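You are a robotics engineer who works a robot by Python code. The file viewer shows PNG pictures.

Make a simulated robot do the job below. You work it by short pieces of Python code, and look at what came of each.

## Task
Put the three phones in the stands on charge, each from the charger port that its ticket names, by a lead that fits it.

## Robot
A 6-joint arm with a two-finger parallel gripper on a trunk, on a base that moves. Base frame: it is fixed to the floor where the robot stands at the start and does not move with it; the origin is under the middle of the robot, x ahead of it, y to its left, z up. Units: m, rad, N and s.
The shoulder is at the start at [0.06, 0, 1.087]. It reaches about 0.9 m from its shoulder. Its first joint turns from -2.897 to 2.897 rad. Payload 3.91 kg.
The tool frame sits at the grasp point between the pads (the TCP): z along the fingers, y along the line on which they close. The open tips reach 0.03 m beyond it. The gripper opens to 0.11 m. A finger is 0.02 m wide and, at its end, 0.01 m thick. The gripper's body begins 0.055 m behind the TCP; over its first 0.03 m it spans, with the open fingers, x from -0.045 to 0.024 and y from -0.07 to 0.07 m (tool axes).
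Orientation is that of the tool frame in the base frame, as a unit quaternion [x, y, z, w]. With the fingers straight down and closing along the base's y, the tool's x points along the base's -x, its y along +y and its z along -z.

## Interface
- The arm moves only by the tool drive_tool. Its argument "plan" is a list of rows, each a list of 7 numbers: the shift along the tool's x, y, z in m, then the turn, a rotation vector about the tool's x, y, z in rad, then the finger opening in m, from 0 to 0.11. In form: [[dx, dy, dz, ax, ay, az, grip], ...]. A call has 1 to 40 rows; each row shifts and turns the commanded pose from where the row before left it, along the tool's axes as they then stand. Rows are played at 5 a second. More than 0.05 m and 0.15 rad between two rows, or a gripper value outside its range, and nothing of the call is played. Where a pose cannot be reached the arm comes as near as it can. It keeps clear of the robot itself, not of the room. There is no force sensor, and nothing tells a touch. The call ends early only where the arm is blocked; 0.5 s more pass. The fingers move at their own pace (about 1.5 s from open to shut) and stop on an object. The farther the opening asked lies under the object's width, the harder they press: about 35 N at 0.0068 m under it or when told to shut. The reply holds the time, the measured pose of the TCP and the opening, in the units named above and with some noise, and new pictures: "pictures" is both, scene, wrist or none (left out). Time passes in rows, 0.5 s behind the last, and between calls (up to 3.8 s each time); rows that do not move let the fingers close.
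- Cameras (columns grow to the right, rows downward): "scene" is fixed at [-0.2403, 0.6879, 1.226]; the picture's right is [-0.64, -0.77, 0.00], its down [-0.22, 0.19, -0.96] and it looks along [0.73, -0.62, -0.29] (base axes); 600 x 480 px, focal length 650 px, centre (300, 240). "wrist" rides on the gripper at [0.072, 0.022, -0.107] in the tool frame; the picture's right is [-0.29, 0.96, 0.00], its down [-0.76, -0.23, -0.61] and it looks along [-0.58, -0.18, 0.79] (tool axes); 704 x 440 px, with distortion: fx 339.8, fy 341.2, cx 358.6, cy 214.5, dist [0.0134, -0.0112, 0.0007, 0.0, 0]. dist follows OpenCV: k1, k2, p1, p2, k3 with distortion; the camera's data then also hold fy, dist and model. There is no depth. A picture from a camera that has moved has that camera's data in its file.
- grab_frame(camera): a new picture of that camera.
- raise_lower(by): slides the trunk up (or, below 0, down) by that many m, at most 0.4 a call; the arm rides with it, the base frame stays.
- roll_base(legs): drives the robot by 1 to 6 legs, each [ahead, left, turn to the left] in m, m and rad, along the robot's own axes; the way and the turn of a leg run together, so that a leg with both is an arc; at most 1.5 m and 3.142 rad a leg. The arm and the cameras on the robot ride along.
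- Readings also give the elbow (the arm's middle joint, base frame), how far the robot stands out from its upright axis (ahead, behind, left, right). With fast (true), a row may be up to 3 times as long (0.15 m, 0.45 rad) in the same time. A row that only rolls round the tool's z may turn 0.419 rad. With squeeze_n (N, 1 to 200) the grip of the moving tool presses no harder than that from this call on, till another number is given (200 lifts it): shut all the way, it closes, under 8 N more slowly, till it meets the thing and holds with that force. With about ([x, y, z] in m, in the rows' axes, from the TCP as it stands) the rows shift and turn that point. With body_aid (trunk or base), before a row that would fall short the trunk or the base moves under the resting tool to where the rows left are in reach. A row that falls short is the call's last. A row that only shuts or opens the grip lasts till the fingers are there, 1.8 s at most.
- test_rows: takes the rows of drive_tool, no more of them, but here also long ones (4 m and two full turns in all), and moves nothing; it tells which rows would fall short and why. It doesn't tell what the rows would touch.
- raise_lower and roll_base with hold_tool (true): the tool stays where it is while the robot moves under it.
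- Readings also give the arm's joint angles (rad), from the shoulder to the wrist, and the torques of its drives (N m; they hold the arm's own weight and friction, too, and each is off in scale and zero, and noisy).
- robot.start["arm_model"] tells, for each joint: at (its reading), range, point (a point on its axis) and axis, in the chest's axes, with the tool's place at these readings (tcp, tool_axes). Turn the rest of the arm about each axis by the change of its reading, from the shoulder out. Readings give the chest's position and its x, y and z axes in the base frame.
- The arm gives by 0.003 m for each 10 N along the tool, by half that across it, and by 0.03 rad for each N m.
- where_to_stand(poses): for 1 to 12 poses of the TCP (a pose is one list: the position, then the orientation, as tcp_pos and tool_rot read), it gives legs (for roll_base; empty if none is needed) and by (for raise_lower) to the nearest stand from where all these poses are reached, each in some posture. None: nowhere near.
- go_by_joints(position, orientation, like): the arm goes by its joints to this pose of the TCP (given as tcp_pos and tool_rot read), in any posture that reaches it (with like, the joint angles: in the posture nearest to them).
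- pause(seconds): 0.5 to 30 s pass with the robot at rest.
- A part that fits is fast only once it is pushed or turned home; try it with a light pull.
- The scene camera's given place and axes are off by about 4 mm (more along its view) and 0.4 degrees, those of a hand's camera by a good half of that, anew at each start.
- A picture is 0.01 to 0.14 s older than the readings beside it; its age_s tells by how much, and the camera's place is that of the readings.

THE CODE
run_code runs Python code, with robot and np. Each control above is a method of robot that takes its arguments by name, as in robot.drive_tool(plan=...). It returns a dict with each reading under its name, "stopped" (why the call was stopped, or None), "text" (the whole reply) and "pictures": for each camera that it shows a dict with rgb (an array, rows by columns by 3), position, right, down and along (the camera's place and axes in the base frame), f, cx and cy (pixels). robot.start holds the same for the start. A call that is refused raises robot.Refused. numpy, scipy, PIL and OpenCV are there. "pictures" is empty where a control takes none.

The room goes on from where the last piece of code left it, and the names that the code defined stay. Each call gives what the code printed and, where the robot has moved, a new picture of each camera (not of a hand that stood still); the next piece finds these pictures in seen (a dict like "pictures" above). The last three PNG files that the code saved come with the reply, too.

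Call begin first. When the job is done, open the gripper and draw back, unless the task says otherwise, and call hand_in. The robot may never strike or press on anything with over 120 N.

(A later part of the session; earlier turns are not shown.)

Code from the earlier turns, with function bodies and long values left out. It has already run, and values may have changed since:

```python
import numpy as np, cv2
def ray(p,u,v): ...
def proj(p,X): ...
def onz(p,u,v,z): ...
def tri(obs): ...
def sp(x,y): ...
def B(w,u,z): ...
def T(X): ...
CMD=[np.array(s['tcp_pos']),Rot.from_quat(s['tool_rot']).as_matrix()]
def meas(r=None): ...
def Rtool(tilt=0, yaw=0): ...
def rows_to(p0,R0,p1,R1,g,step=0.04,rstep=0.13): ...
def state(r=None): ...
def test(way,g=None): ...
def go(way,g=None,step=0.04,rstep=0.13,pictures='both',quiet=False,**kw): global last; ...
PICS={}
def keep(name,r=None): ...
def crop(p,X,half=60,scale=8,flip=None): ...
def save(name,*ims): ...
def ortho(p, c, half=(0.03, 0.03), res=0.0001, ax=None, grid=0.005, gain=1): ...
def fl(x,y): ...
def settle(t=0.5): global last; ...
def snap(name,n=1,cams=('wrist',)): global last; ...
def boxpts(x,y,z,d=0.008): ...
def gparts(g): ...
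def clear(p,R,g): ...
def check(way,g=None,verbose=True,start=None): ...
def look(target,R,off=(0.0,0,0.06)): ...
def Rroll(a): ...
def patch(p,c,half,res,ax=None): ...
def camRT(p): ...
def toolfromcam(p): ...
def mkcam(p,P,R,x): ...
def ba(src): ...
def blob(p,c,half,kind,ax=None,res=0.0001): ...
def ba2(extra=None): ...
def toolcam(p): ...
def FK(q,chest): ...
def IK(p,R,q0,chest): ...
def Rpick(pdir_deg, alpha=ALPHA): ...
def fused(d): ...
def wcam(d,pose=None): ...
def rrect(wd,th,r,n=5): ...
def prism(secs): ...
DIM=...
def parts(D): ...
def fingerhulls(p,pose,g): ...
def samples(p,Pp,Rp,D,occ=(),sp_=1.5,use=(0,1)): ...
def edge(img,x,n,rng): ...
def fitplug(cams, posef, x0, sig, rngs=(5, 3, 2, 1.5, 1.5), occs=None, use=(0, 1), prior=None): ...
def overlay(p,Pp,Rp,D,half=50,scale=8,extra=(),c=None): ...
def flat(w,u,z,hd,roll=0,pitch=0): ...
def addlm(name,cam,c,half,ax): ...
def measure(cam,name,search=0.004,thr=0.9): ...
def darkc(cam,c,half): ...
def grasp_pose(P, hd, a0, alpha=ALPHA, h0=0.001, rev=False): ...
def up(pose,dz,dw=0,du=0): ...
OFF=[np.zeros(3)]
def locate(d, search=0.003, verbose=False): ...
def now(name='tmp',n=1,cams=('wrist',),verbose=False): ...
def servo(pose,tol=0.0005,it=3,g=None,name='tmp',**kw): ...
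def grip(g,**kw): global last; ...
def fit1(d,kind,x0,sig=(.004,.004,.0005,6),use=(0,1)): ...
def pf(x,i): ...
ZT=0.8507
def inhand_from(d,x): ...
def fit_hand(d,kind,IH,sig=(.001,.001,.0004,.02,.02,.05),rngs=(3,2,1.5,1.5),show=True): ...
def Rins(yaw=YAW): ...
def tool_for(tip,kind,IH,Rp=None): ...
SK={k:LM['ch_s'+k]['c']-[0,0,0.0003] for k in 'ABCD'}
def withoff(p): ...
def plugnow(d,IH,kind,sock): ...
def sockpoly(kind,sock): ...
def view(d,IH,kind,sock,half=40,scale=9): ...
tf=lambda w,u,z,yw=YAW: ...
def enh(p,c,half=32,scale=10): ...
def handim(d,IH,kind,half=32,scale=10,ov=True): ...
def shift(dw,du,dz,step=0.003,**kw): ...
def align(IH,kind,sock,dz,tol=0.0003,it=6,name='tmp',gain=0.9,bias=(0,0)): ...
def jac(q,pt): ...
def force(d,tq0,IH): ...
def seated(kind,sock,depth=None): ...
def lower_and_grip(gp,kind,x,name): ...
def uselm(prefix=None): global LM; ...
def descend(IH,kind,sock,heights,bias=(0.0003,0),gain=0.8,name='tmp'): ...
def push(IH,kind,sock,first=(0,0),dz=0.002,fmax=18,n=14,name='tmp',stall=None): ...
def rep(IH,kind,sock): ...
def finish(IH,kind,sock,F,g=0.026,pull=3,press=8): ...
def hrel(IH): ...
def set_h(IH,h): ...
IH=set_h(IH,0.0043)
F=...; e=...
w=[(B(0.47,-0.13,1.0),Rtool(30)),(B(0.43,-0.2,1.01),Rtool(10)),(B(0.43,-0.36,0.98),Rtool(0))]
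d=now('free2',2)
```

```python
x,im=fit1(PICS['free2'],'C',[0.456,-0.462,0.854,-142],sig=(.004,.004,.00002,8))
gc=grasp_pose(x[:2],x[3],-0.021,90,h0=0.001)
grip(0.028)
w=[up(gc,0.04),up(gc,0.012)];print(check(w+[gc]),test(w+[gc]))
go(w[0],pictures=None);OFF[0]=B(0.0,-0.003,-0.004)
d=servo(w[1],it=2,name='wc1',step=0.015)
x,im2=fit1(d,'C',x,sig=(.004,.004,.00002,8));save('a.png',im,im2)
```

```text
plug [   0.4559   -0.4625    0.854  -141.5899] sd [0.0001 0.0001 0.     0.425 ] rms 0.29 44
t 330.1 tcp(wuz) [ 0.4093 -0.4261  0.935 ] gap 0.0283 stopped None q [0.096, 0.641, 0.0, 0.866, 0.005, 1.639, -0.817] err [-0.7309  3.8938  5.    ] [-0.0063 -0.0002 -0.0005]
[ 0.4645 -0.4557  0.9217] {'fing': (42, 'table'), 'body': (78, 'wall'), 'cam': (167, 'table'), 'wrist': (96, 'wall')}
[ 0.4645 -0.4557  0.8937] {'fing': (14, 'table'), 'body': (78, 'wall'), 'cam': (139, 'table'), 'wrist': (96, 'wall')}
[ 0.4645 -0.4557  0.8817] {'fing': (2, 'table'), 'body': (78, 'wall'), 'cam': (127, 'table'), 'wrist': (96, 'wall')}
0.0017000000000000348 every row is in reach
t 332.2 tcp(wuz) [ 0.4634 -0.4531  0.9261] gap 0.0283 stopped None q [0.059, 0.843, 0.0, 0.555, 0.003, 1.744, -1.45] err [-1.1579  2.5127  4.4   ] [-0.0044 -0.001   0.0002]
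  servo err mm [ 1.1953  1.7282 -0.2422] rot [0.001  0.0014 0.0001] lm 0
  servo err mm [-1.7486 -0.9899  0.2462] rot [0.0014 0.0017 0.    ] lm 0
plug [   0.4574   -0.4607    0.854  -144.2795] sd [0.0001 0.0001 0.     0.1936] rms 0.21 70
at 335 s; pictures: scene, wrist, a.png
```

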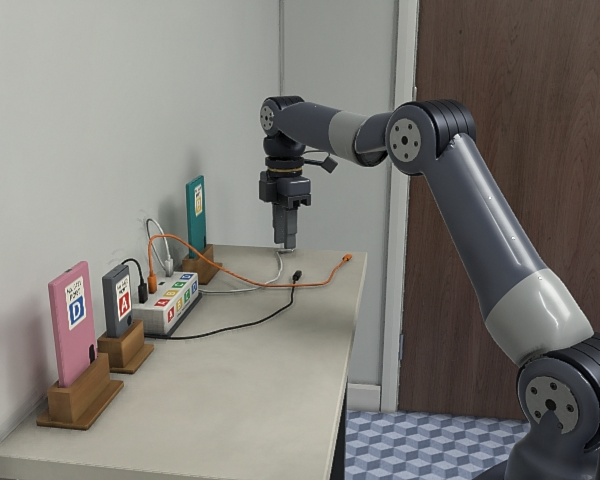

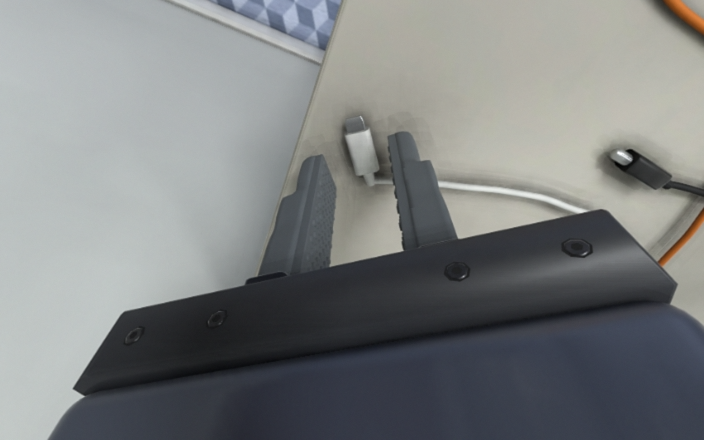

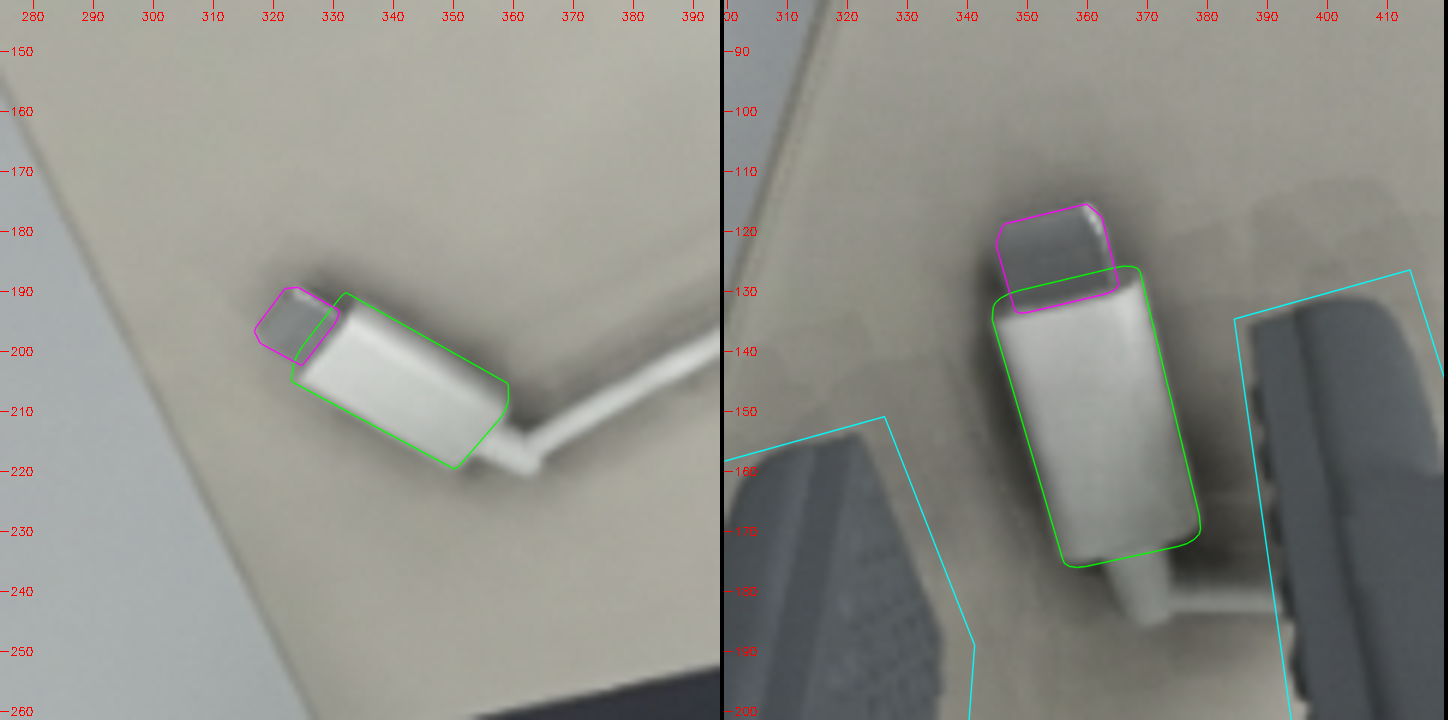

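```python
gc=grasp_pose(x[:2],x[3],-0.0205,90,h0=0.001)
d=servo(gc,it=1,name='wc2',step=0.005)
grip(0.0);d=now('wc3');print(d['gap'],d['tq'],T(d['true'][0]))
if 0.009<d['gap']<0.013:
    pl_=lambda w_,u_,hd,h: withoff(grasp_pose((w_,u_),hd,-0.0205,90,h0=h))
    w=[up((CMD[0].copy(),CMD[1].copy()),0.005),pl_(0.462,-0.455,-120,0.006),pl_(0.462,-0.44,-92,0.006),pl_(0.462,-0.415,-92,0.006),pl_(0.46,-0.44,-92,0.006),pl_(0.46,-0.44,-92,0.001)]
    print(check(w,verbose=False),test(w))
    go(w,step=0.008,rstep=0.1,pictures=None)
    d=now('wc4');print(T(d['true'][0]))
    grip(0.03);c1=(CMD[0].copy(),CMD[1].copy())
    go([up(c1,0.03)],step=0.02,pictures=None);d=now('wc5')
    x,im=fit1(d,'C',[0.460,-0.44,0.854,-92],sig=(.004,.004,.00002,8));save('a.png',im)
```

```text
servo err mm [ 0.7035  0.3947 -0.3112] rot [ 0.005  -0.0001  0.005 ] lm 0
t 337.1 tcp(wuz) [ 0.4656 -0.4542  0.882 ] gap 0.0108 stopped None q [0.059, 0.852, 0.0, 0.67, 0.002, 1.627, -1.408] err [0.2864 2.6148 4.2961] [-0.0056  0.0006 -0.0055]
0.0108 [-0.4, -21.46, 1.81, -8.15, 0.0, 0.19, 0.02] [ 0.4651 -0.4545  0.8822]
-0.002607240868084282 every row is in reach
t 341.9 tcp(wuz) [ 0.4609 -0.429   0.8817] gap 0.0108 stopped None q [0.035, 0.78, 0.0, 0.794, 0.002, 1.574, -2.292] err [0.383  2.3704 4.3072] [-0.0043 -0.009   0.004 ]
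[ 0.4606 -0.4299  0.8821]
t 343.0 tcp(wuz) [ 0.4601 -0.4288  0.8799] gap 0.0296 stopped None q [0.038, 0.773, 0.0, 0.806, 0.009, 1.564, -2.293] err [-0.4069  2.5319  2.5072] [ 0.0047 -0.0088 -0.0005]
t 343.9 tcp(wuz) [ 0.4594 -0.4297  0.9117] gap 0.0296 stopped None q [0.038, 0.77, 0.0, 0.723, 0.009, 1.651, -2.293] err [-1.1329  1.7055  4.3072] [ 0.0055 -0.007  -0.0005]
plug [  0.4589  -0.4415   0.854  -86.2905] sd [0.0001 0.0001 0.     0.488 ] rms 0.31 32
at 344 s; pictures: scene, wrist, a.png
```

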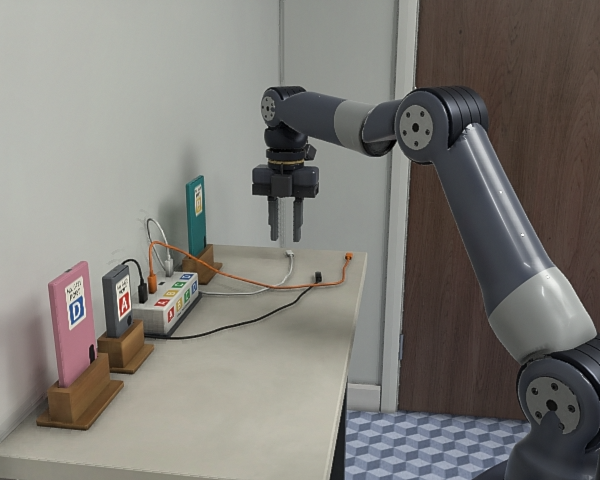

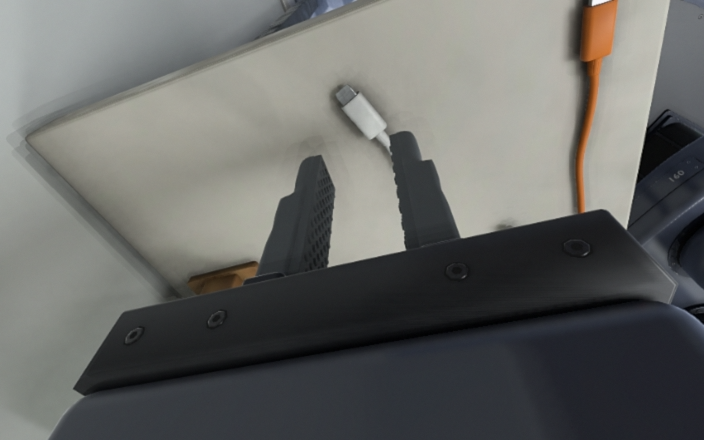

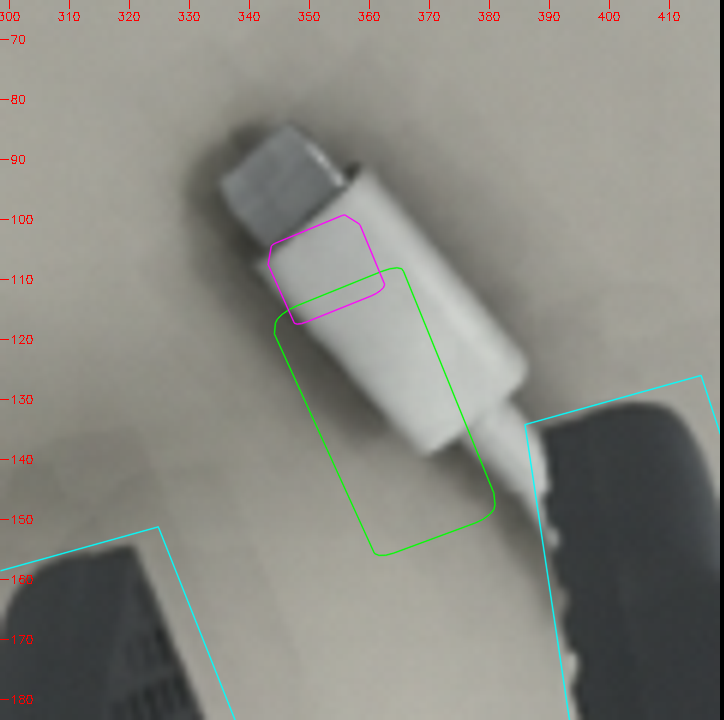

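```python
def initfit(d,kind,tip_px,rear_px):
    z=ZT+DIM[kind]['H']/2000
    a=T(onz(d['cam'],*tip_px,z));b=T(onz(d['cam'],*rear_px,z));v=(a-b)[:2];v/=np.linalg.norm(v)
    f=a[:2]-v*DIM[kind]['tl']/1000
    return [f[0],f[1],z+0.0002,np.degrees(np.arctan2(v[1],v[0]))]
x0=initfit(d,'C',(341,88),(379,133));print(x0)
x,im=fit1(d,'C',x0,sig=(.004,.004,.00002,8))
gC=grasp_pose(x[:2],x[3],-0.0175,40,h0=0.0005)
w=[up((CMD[0].copy(),CMD[1].copy()),0.04),up(gC,0.05)];print(check(w+[gC],g=0.07),test(w+[gC]))
go(w,g=0.07,pictures=None);d2=now('wc6',2)
x2,im2=fit1(d2,'C',x,sig=(.004,.004,.00002,8));save('a.png',im,im2)
```

```text
[np.float64(0.4587174375669515), np.float64(-0.4497163207656566), 0.85405, np.float64(-69.03194465354912)]
plug [  0.4589  -0.4493   0.854  -68.0571] sd [0.     0.0001 0.     0.1948] rms 0.19 73
[ 0.4605 -0.4314  0.9474] {'fing': (47, 'table'), 'body': (48, 'teal'), 'cam': (172, 'table'), 'wrist': (95, 'teal')}
[ 0.4462 -0.4178  0.9281] {'fing': (51, 'table'), 'body': (50, 'teal'), 'cam': (152, 'teal'), 'wrist': (104, 'teal')}
[ 0.4462 -0.4178  0.8781] {'fing': (1, 'table'), 'body': (29, 'table'), 'cam': (135, 'table'), 'wrist': (86, 'table')}
0.0011999999999999789 every row is in reach
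t 347.3 tcp(wuz) [ 0.4459 -0.417   0.9308] gap 0.0701 stopped None q [-0.124, 0.36, 0.0, 1.506, -0.78, 0.654, -2.065] err [-0.324   0.7493  2.6559] [-0.0027 -0.0026  0.0035]
plug [  0.459   -0.4488   0.854  -68.1924] sd [0.0001 0.0001 0.     0.2958] rms 0.16 56
at 348 s; pictures: scene, wrist, a.png
```

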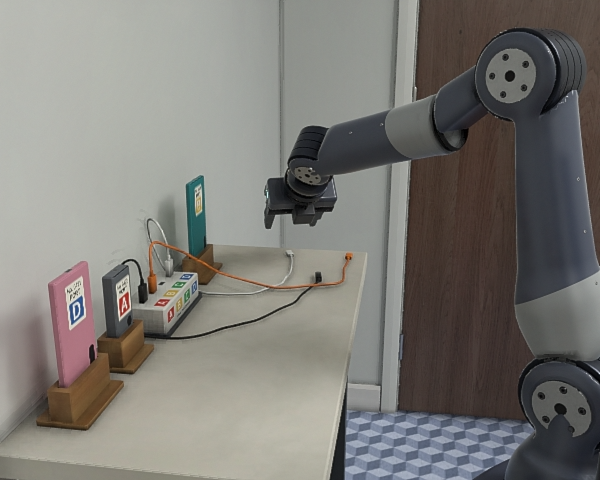

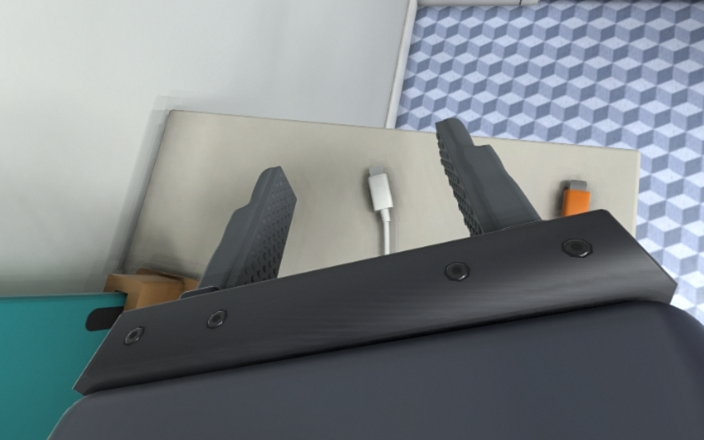

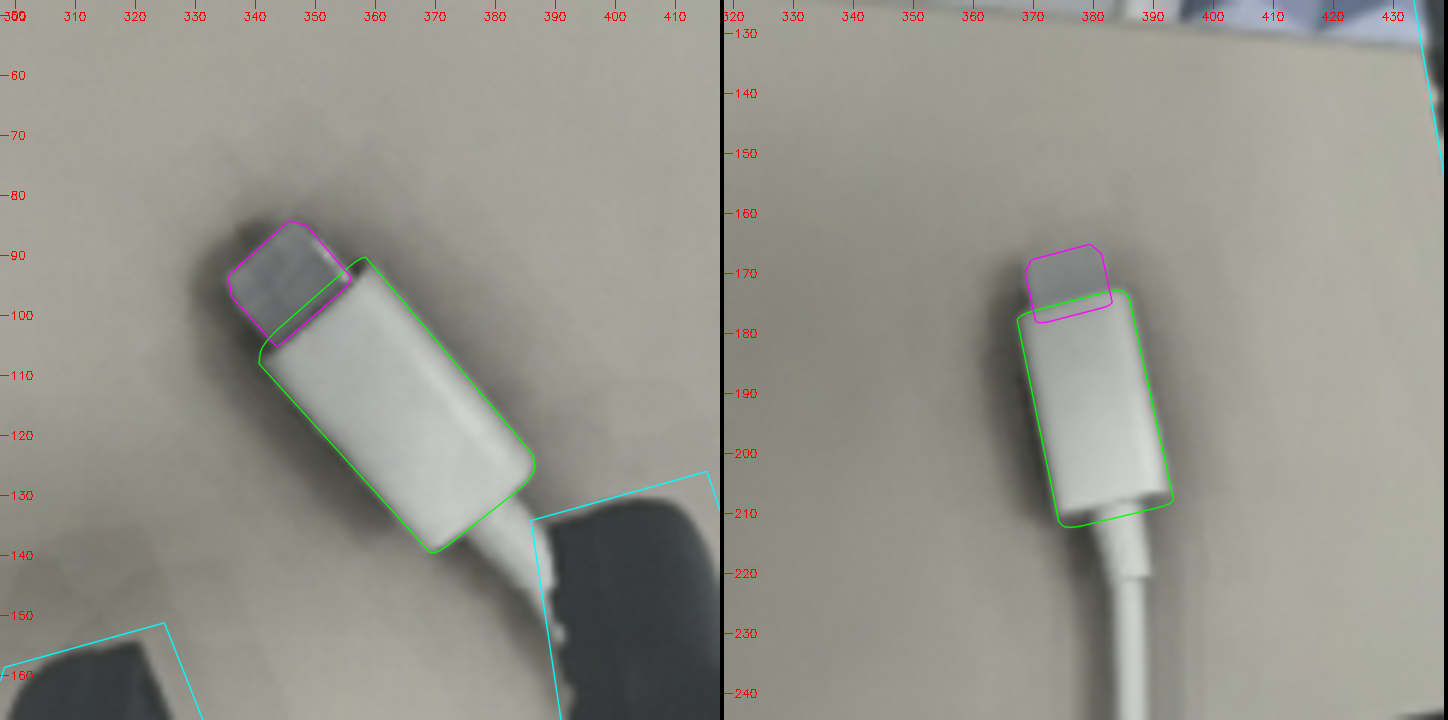

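```python
grip(0.026)
gC=grasp_pose((0.459,-0.449),-68.1,-0.015,40,h0=0.0005)
OFF[0]=B(0.0005,-0.001,-0.003)
d=servo(up(gC,0.012),it=2,name='wc7',step=0.015)
x,im=fit1(d,'C',x2,sig=(.004,.004,.00002,8))
gC=grasp_pose((x[:2]+x2[:2])/2,(x[3]+x2[3])/2,-0.015,40,h0=0.0005)
d,x,im1,im2=lower_and_grip(gC,'C',x,'wc8');save('a.png',im1,im2)
IH=list(inhand_from(d,x));print(IH,hrel(IH))
c0=(CMD[0].copy(),CMD[1].copy())
go([up(c0,0.015)],step=0.005,pictures=None)
go([up(c0,0.05,0.0,0.02)],step=0.015,pictures=None);d=now('wc9',2)
IH2,im=fit_hand(d,'C',IH,sig=(.001,.001,.00005,.01,.01,.04));save('b.png',im)
```

```text
t 348.8 tcp(wuz) [ 0.4456 -0.4172  0.9306] gap 0.0263 stopped None q [-0.122, 0.358, 0.0, 1.508, -0.775, 0.649, -2.073] err [-0.5971  0.5899  2.4559] [ 0.0015 -0.0025 -0.0009]
  servo err mm [ 1.1997 -0.3716 -1.0789] rot [-0.0016  0.0023  0.0024] lm 0
  servo err mm [0.7396 0.227  0.3878] rot [-0.0024  0.002   0.0017] lm 0
plug [  0.4585  -0.4491   0.854  -68.2692] sd [0.0001 0.0001 0.     0.2094] rms 0.21 75
  servo err mm [-2.0027  0.0033 -0.1062] rot [-0.0037  0.0019  0.0034] lm 0
  tcp-target mm [ 0.1605 -0.5012 -0.9127] cmd-true [ 0.2761 -0.6401 -3.5846] [-0.04, -13.03, 1.7, -6.5, -0.35, 0.21, 0.08]
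plug [  0.4594  -0.4492   0.8541 -68.3204] sd [0.     0.0001 0.     0.1943] rms 0.22 83
t 354.7 tcp(wuz) [ 0.4476 -0.4192  0.8769] gap 0.0105 stopped None q [-0.119, 0.429, 0.0, 1.59, -0.948, 0.545, -1.868] err [0.1067 1.6561 3.2532] [ 0.0043 -0.0007 -0.0027]
  tcp-target mm [-0.039  -0.3339 -0.9493] 0.0105 [0.3, -13.18, 1.66, -6.68, -0.28, 0.26, -0.02]
plug [  0.4596  -0.4493   0.8541 -67.8461] sd [0.0001 0.0001 0.     1.3592] rms 0.09 19
[array([ 0.0028, -0.0007,  0.0393]), array([[ 0.6428, -0.0016,  0.766 ],
       [-0.0013, -1.    , -0.0011],
       [ 0.766 , -0.0003, -0.6428]])] 0.003800554751215453
t 356.5 tcp(wuz) [ 0.4472 -0.4183  0.8912] gap 0.0105 stopped None q [-0.122, 0.41, 0.0, 1.567, -0.895, 0.574, -1.929] err [-0.3054  2.5506  2.5532] [ 0.0033 -0.0001 -0.0053]
t 357.5 tcp(wuz) [ 0.4472 -0.4007  0.9269] gap 0.0105 stopped None q [-0.161, 0.342, 0.0, 1.541, -0.817, 0.661, -2.009] err [-0.308   0.1234  3.2532] [ 0.0033 -0.0001 -0.0053]
  inhand d(a,b,h)mm [ 0.0193 -0.1118 -0.0011] rot deg [0.004  0.0051 0.6717] sd [0.0667 0.0979 0.05  ] [0.5695 0.5414 1.263 ] rms 0.15 18
at 358 s; pictures: scene, wrist, a.png, b.png
```

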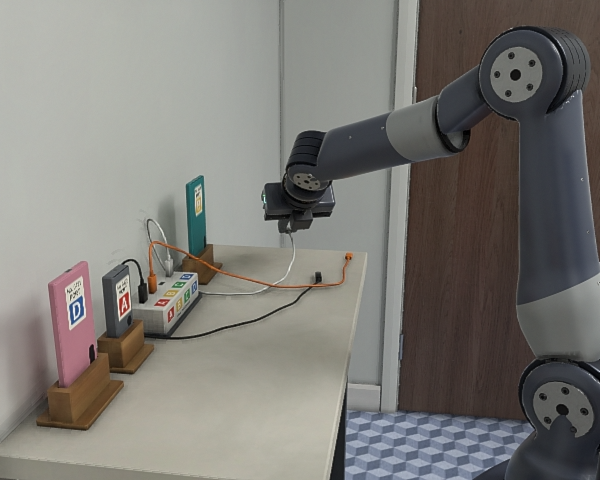

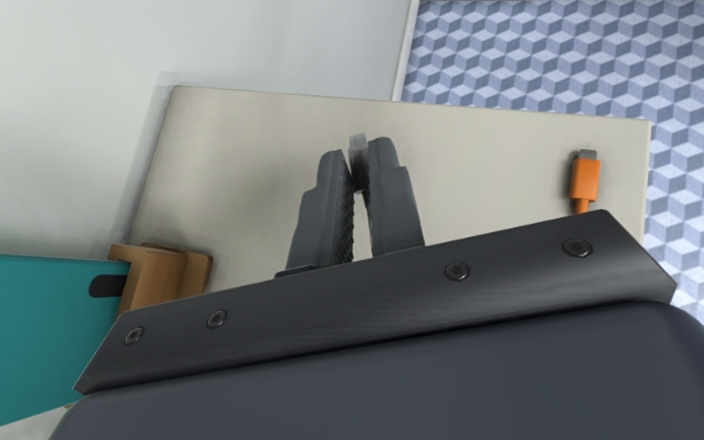

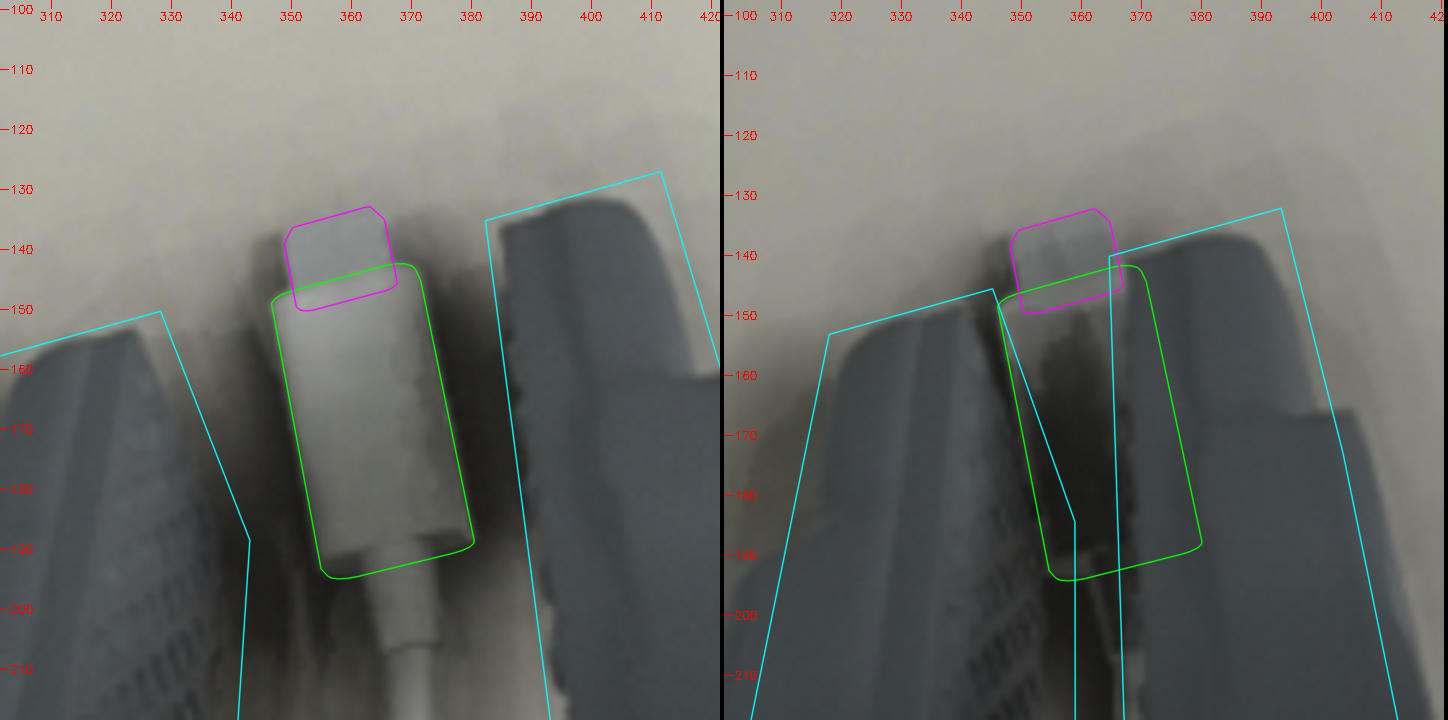

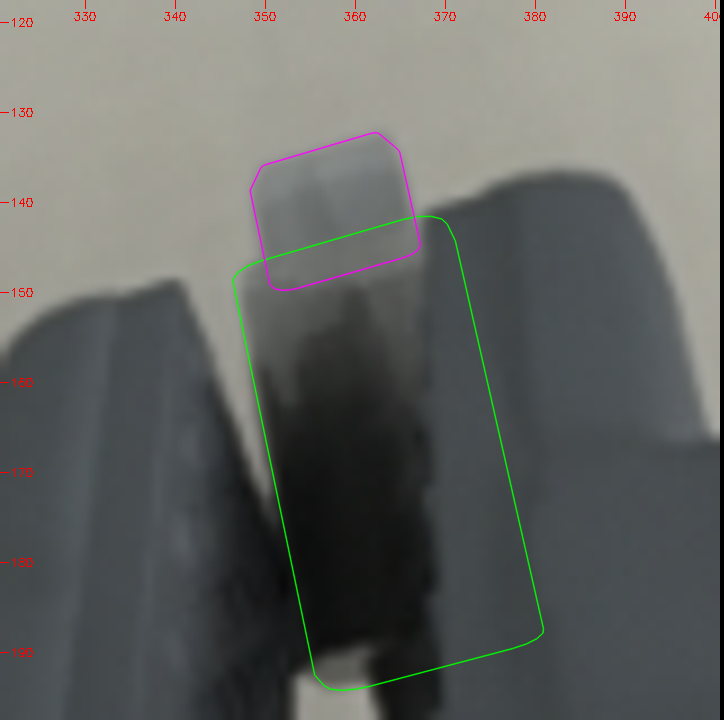

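```python
IH=set_h(IH2,0.0036)
tp=tool_for(SK['pink']+[0,0,0.015],'C',IH)
w=[(B(0.44,-0.39,0.99),Rpick(-75,60)),(B(0.43,-0.36,1.02),Rtool(10,60)),(B(0.42,-0.32,1.05),Rtool(30,20)),(B(0.42,-0.28,1.07),tp[1])]
print(check(w),test(w))
r=go(w[:2],step=0.02,rstep=0.1);a=r['pictures']
r=go(w[2:],step=0.02,rstep=0.1);save('a.png',a['scene']['rgb'],a['wrist']['rgb'])
```

```text
[ 0.44 -0.39  0.99] {'fing': (62, 'table'), 'body': (76, 'teal'), 'cam': (151, 'teal'), 'wrist': (126, 'teal')}
[ 0.43 -0.36  1.02] {'fing': (111, 'table'), 'body': (82, 'teal'), 'cam': (175, 'teal'), 'wrist': (141, 'wall')}
[ 0.42 -0.32  1.05] {'fing': (133, 'teal'), 'body': (109, 'teal'), 'cam': (229, 'teal'), 'wrist': (154, 'wall')}
[ 0.42 -0.28  1.07] {'fing': (137, 'teal'), 'body': (180, 'teal'), 'cam': (228, 'table'), 'wrist': (241, 'wall')}
0.061912864441819315 every row is in reach
t 361.3 tcp(wuz) [ 0.43   -0.3586  1.0239] gap 0.0105 stopped None q [0.047, 0.585, 0.0, 0.695, 0.183, 1.901, -1.758] err [-0.0134  1.4153  3.9   ] [-0.0008 -0.0034  0.0011]
t 364.2 tcp(wuz) [ 0.4196 -0.2796  1.0745] gap 0.0105 stopped None q [0.065, 0.098, 0.0, 1.302, 0.504, 1.251, -0.812] err [-0.3641  0.3907  4.5   ] [-0.0017 -0.0021  0.0005]
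at 364 s; pictures: scene, wrist, a.png
```

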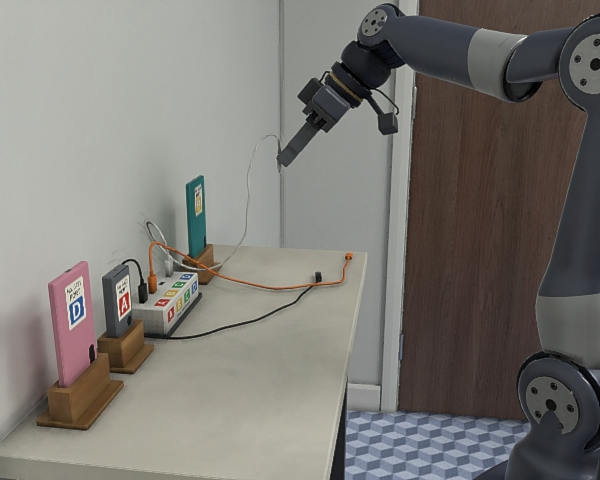

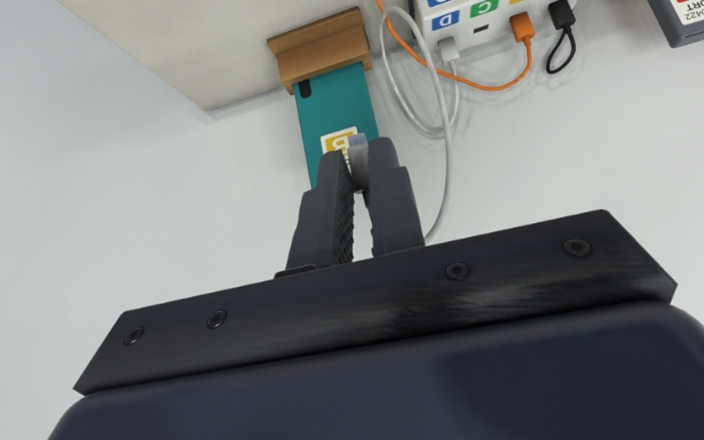

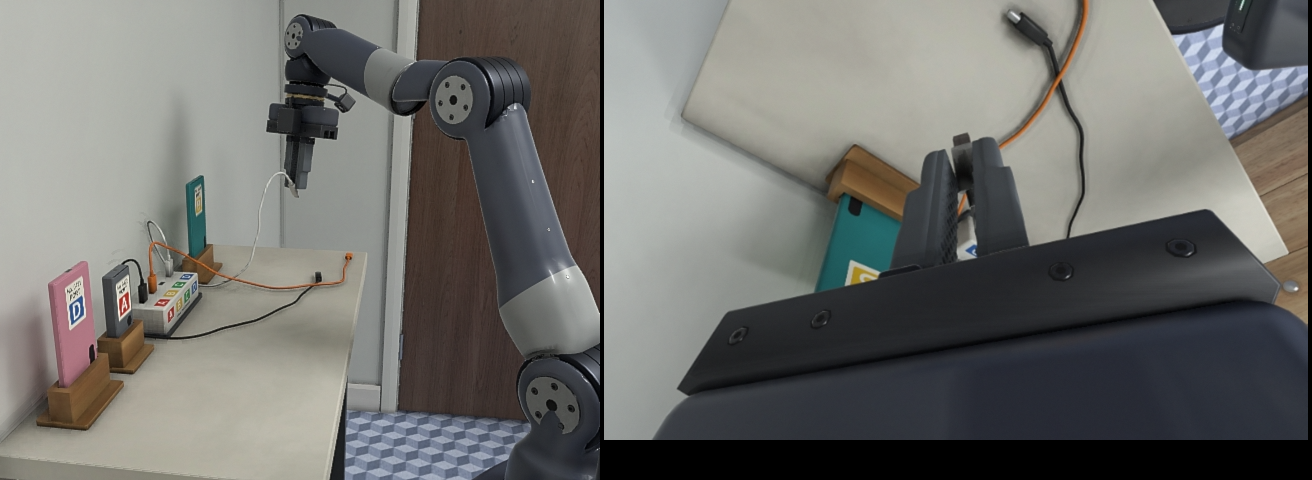

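```python
d=now('ww1',3,('wrist','scene'))
save('a.png',crop(d['scene'],(195,250),(75,60),8))
save('b.png',crop(d['cam'],(450,80),(100,80),6))
```

```text
at 365 s; pictures: scene, wrist, a.png, b.png
```

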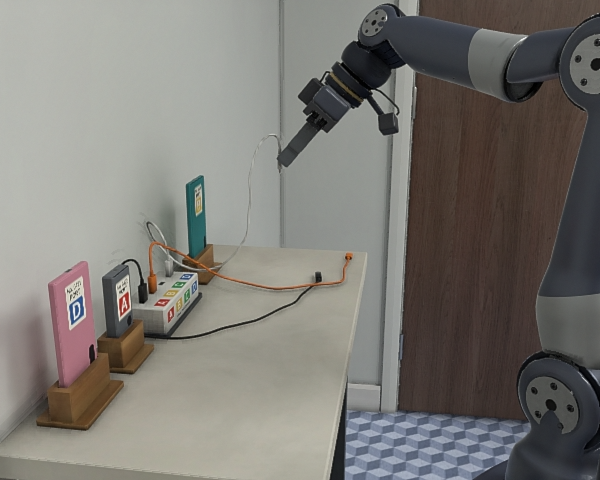

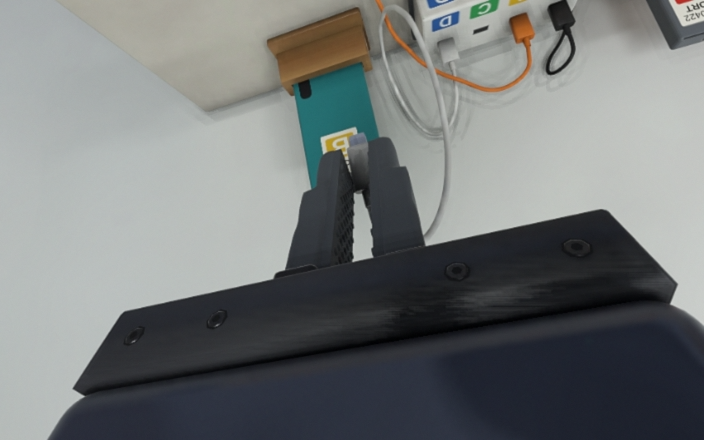

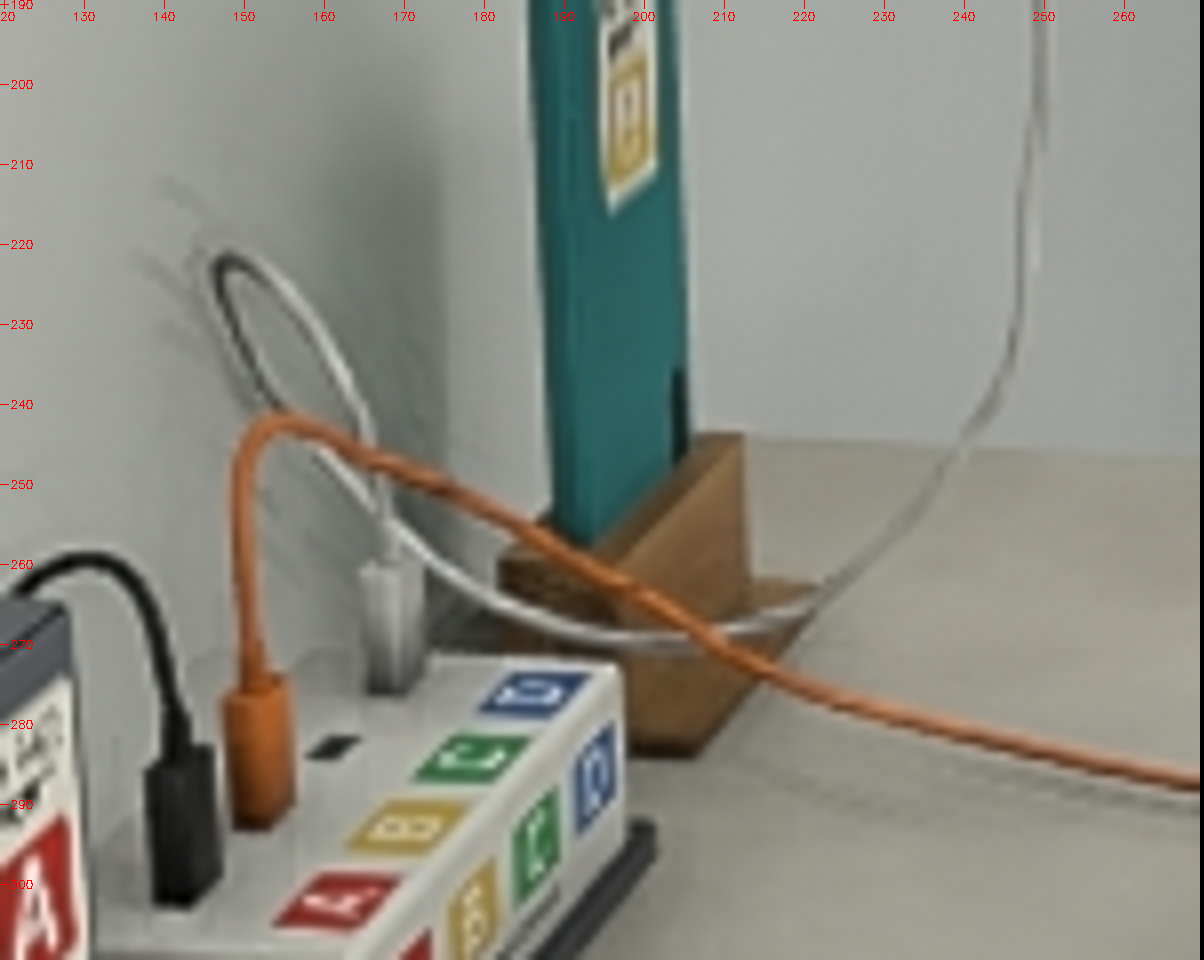

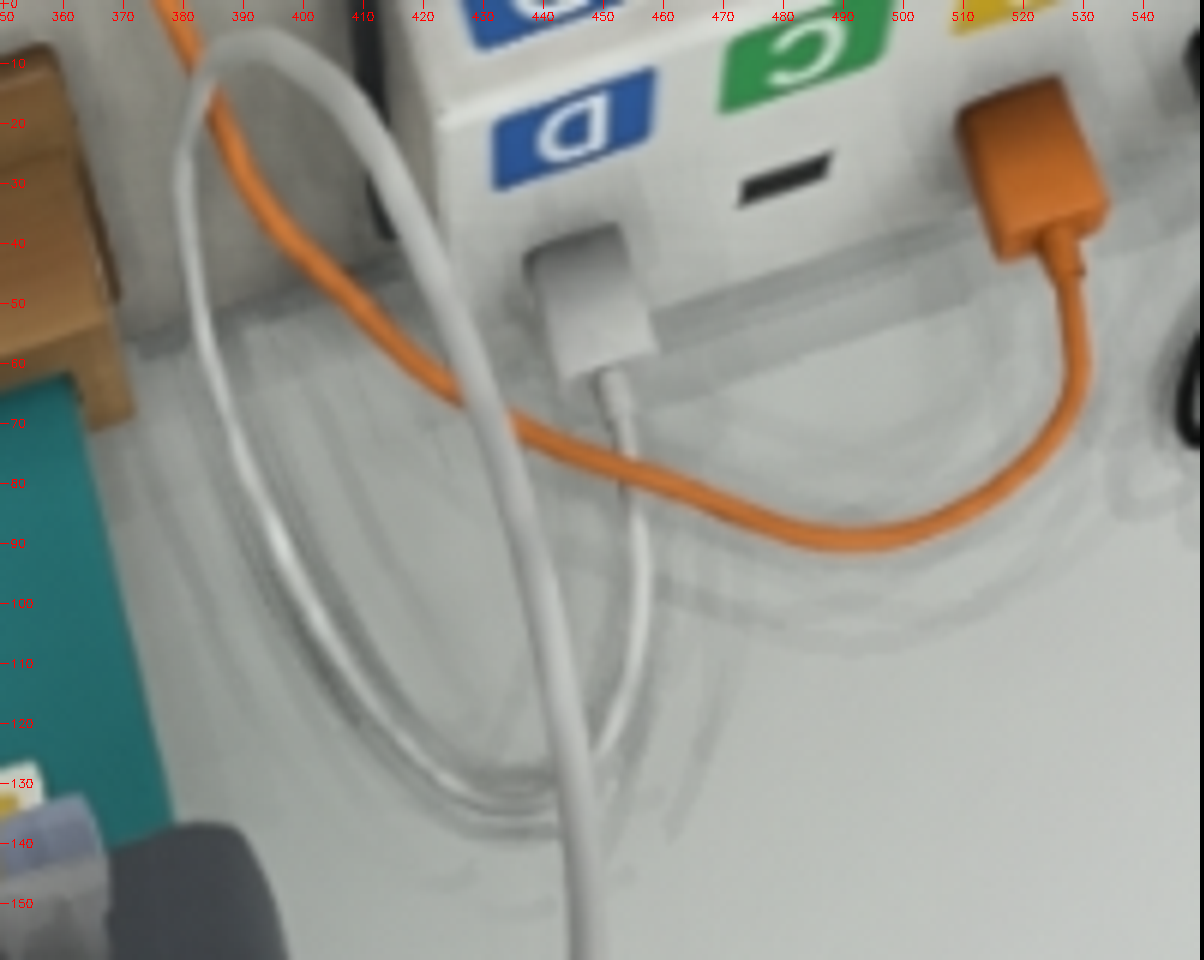

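```python
w=[(B(0.47,-0.25,1.14),tp[1]),(B(0.50,-0.18,1.19),tp[1]),(B(0.52,-0.05,1.17),tp[1])]
print(check(w),test(w))
r=go(w[:2],step=0.015);a=r['pictures']
r=go(w[2:],step=0.015);save('a.png',crop(a['scene'],(190,170),(130,160),3),crop(r['pictures']['scene'],(190,170),(130,160),3))
```

```text
[ 0.47 -0.25  1.14] {'fing': (133, 'teal'), 'body': (164, 'wall'), 'cam': (239, 'table'), 'wrist': (222, 'wall')}
[ 0.5  -0.18  1.19] {'fing': (107, 'wall'), 'body': (134, 'wall'), 'cam': (241, 'wall'), 'wrist': (192, 'wall')}
[ 0.52 -0.05  1.17] {'fing': (87, 'wall'), 'body': (114, 'wall'), 'cam': (221, 'wall'), 'wrist': (172, 'wall')}
0.08696190376244073 every row is in reach
t 367.9 tcp(wuz) [ 0.4967 -0.18    1.1956] gap 0.0105 stopped None q [-0.302, 0.213, 0.0, 0.801, 0.272, 1.478, -0.34] err [-3.2617 -0.0273  5.6   ] [-0.003  -0.0001 -0.001 ]
t 370.2 tcp(wuz) [ 0.5187 -0.0491  1.1731] gap 0.0105 stopped None q [-0.689, 0.162, 0.0, 0.925, 0.028, 1.354, -0.016] err [-1.2609  0.9245  3.1   ] [-0.0036  0.0001 -0.0028]
at 370 s; pictures: scene, wrist, a.png
```

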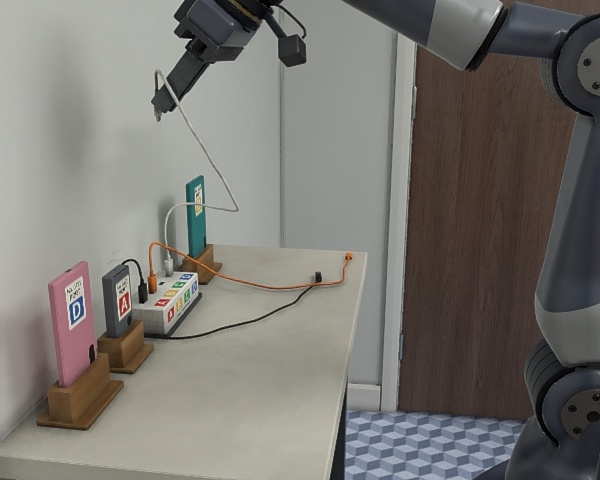

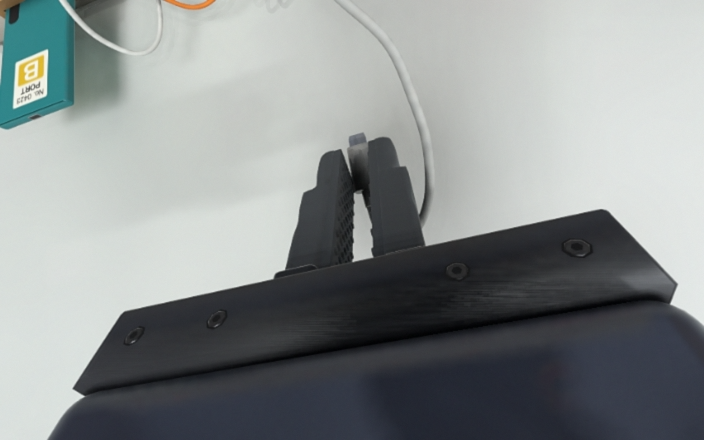

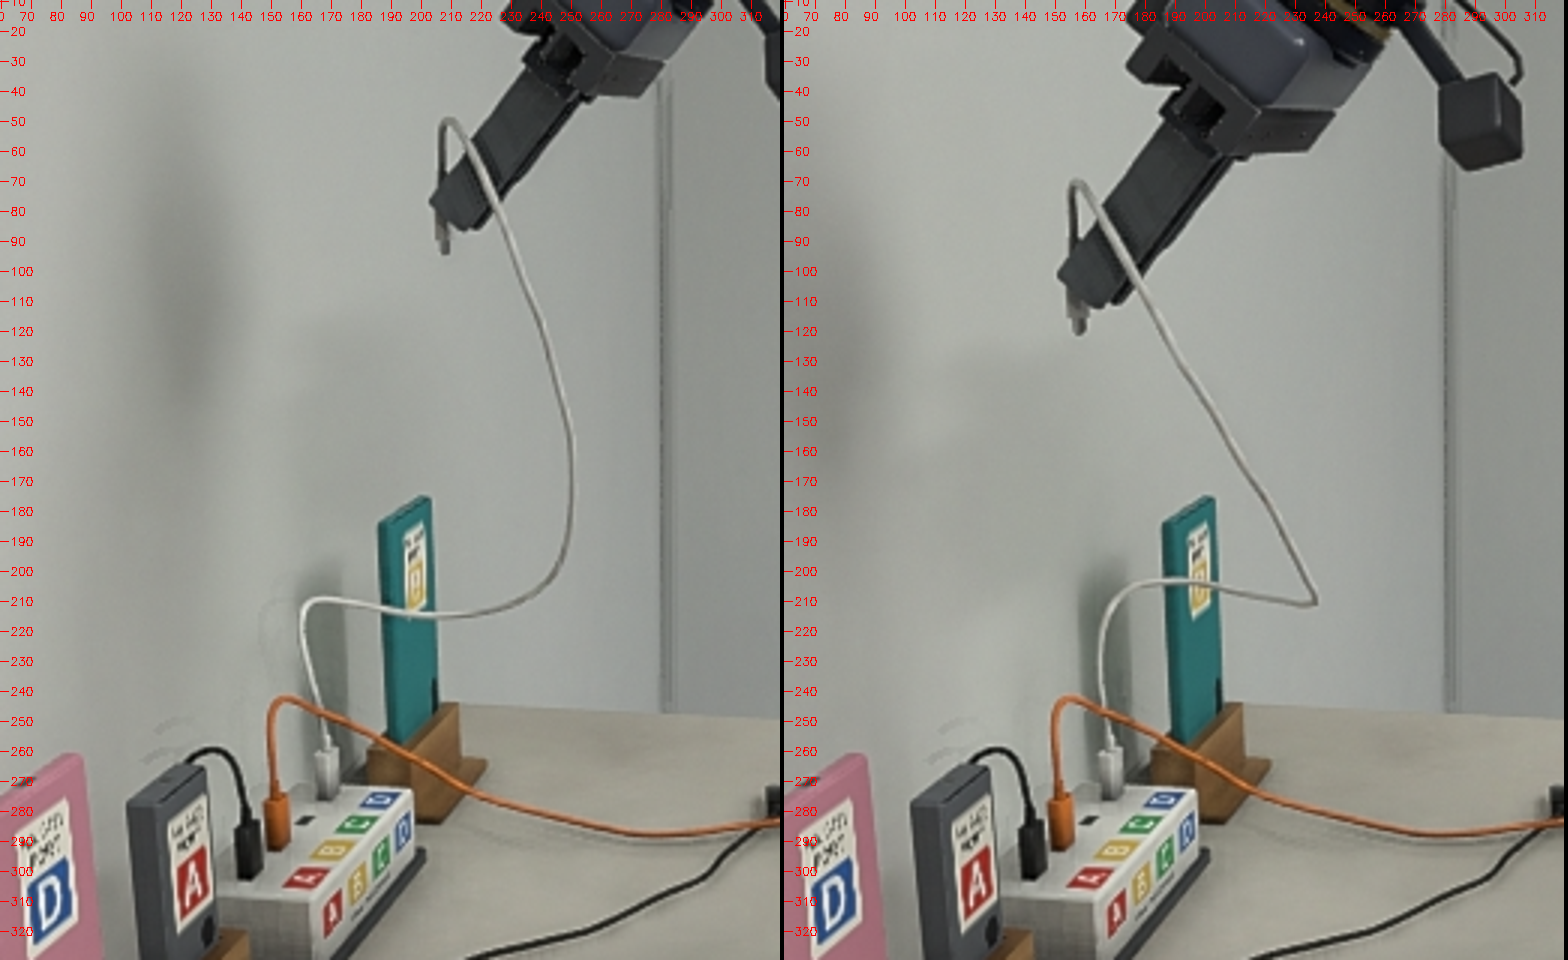

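```python
w=[(B(0.53,0.05,1.14),tp[1]),(B(0.55,0.098,1.09),tp[1])]
print(check(w),test(w))
r=go(w,step=0.012)
save('a.png',crop(r['pictures']['scene'],(140,240),(140,130),4))
```

```text
[0.53 0.05 1.14] {'fing': (77, 'wall'), 'body': (104, 'wall'), 'cam': (211, 'wall'), 'wrist': (162, 'wall')}
[0.55  0.098 1.09 ] {'fing': (57, 'wall'), 'body': (84, 'wall'), 'cam': (186, 'pink'), 'wrist': (142, 'wall')}
0.0569619037624407 every row is in reach
t 374.8 tcp(wuz) [0.5477 0.0985 1.0943] gap 0.0105 stopped None q [-1.072, 0.248, 0.0, 1.075, -0.236, 1.159, 0.384] err [-2.2563  0.485   4.3   ] [-0.0048 -0.0023 -0.0024]
at 375 s; pictures: scene, wrist, a.png
```

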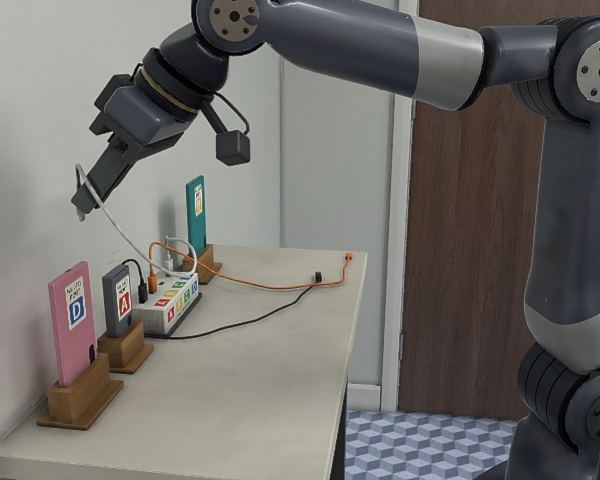

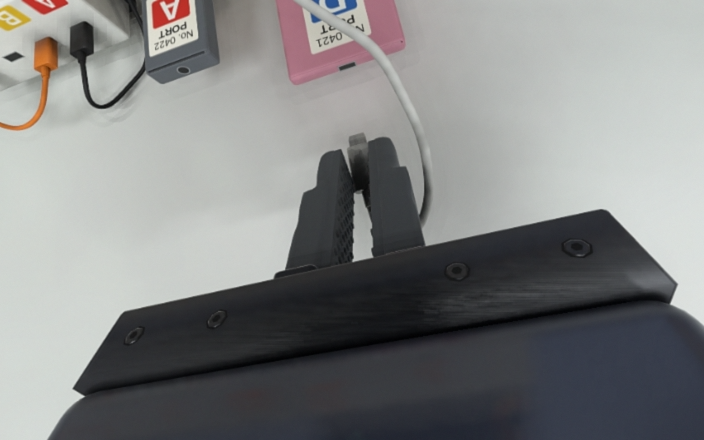

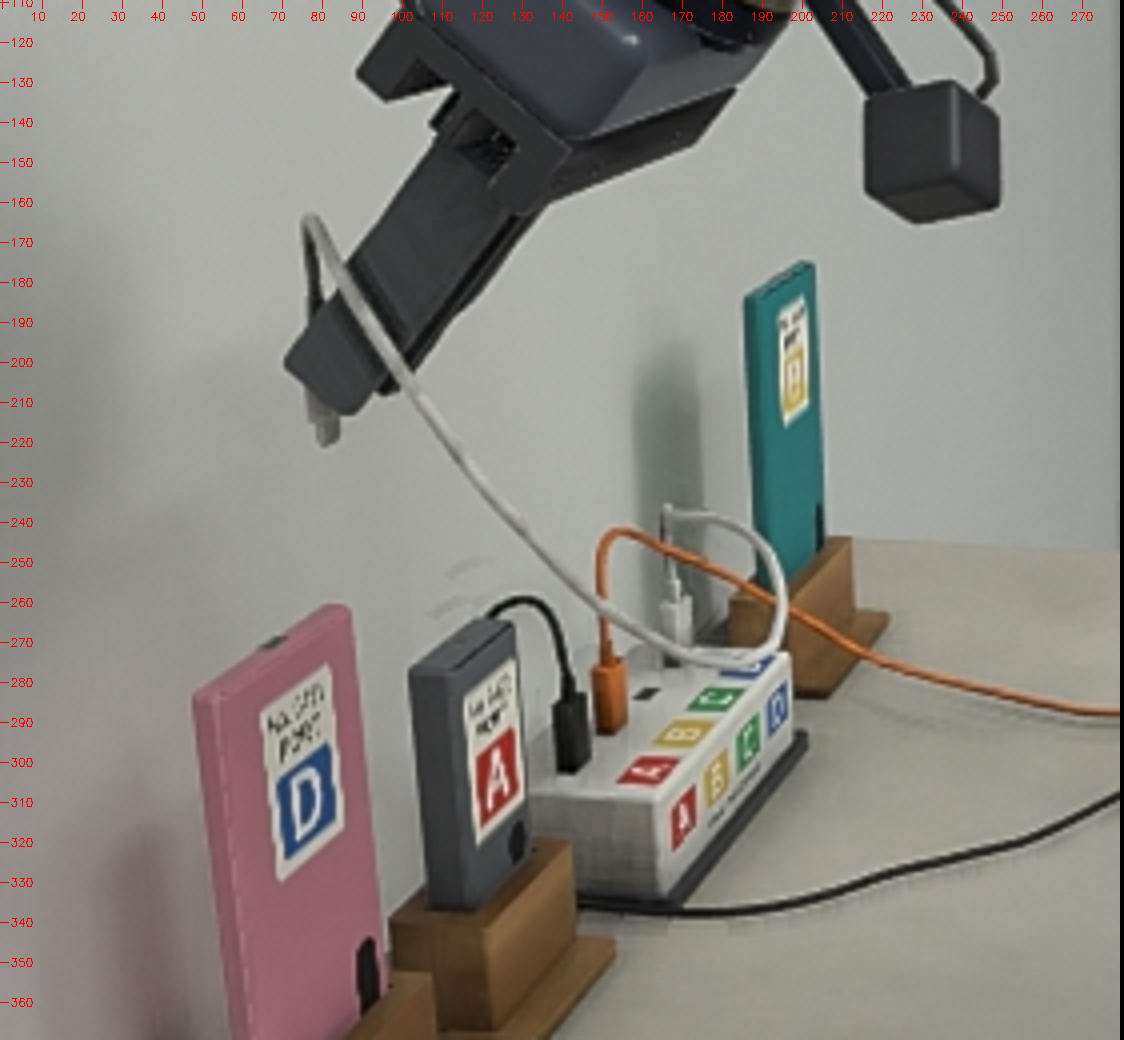

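```python
OFF[0]=B(0.002,-0.0003,-0.004)
w=[withoff(tool_for(SK['pink']+[0,0,0.025],'C',IH)),withoff(tool_for(SK['pink']+[0,0,0.010],'C',IH))]
print(check(w));r=go(w,step=0.008)
uselm('pink');d=now('wp1',3,('wrist','scene'),True)
save('b.png',view(d,IH,'C',SK['pink']),crop(d['scene'],(68,258),30,12))
save('a.png',handim(PICS['wc9'],IH,'C',ov=False),handim(d,IH,'C',ov=False),handim(d,IH,'C'))
```

```text
[0.5693 0.0983 1.0625] {'fing': (29, 'pink'), 'body': (65, 'wall'), 'cam': (154, 'pink'), 'wrist': (122, 'wall')}
[0.5693 0.0983 1.0475] {'fing': (15, 'pink'), 'body': (65, 'wall'), 'cam': (145, 'pink'), 'wrist': (122, 'wall')}
0.014556975617045055
t 376.6 tcp(wuz) [0.5668 0.0985 1.0507] gap 0.0105 stopped None q [-1.059, 0.288, 0.0, 1.154, -0.243, 1.04, 0.401] err [-2.4972  0.2509  3.2152] [-0.003  -0.0001 -0.001 ]
  locate 5 rms 0.039 corr mm [-0.2263  0.3678  0.4583]
  tip-socket mm [-0.8418  0.8082 10.8027] tilt deg(w,u,z) [0.0032 0.0445 0.1837] lm 5 cmd-true [ 2.8129 -1.0313 -4.8208] tq [-0.44, -12.66, 1.8, -9.17, -0.21, -0.53, 0.07]
at 377 s; pictures: scene, wrist, b.png, a.png
```

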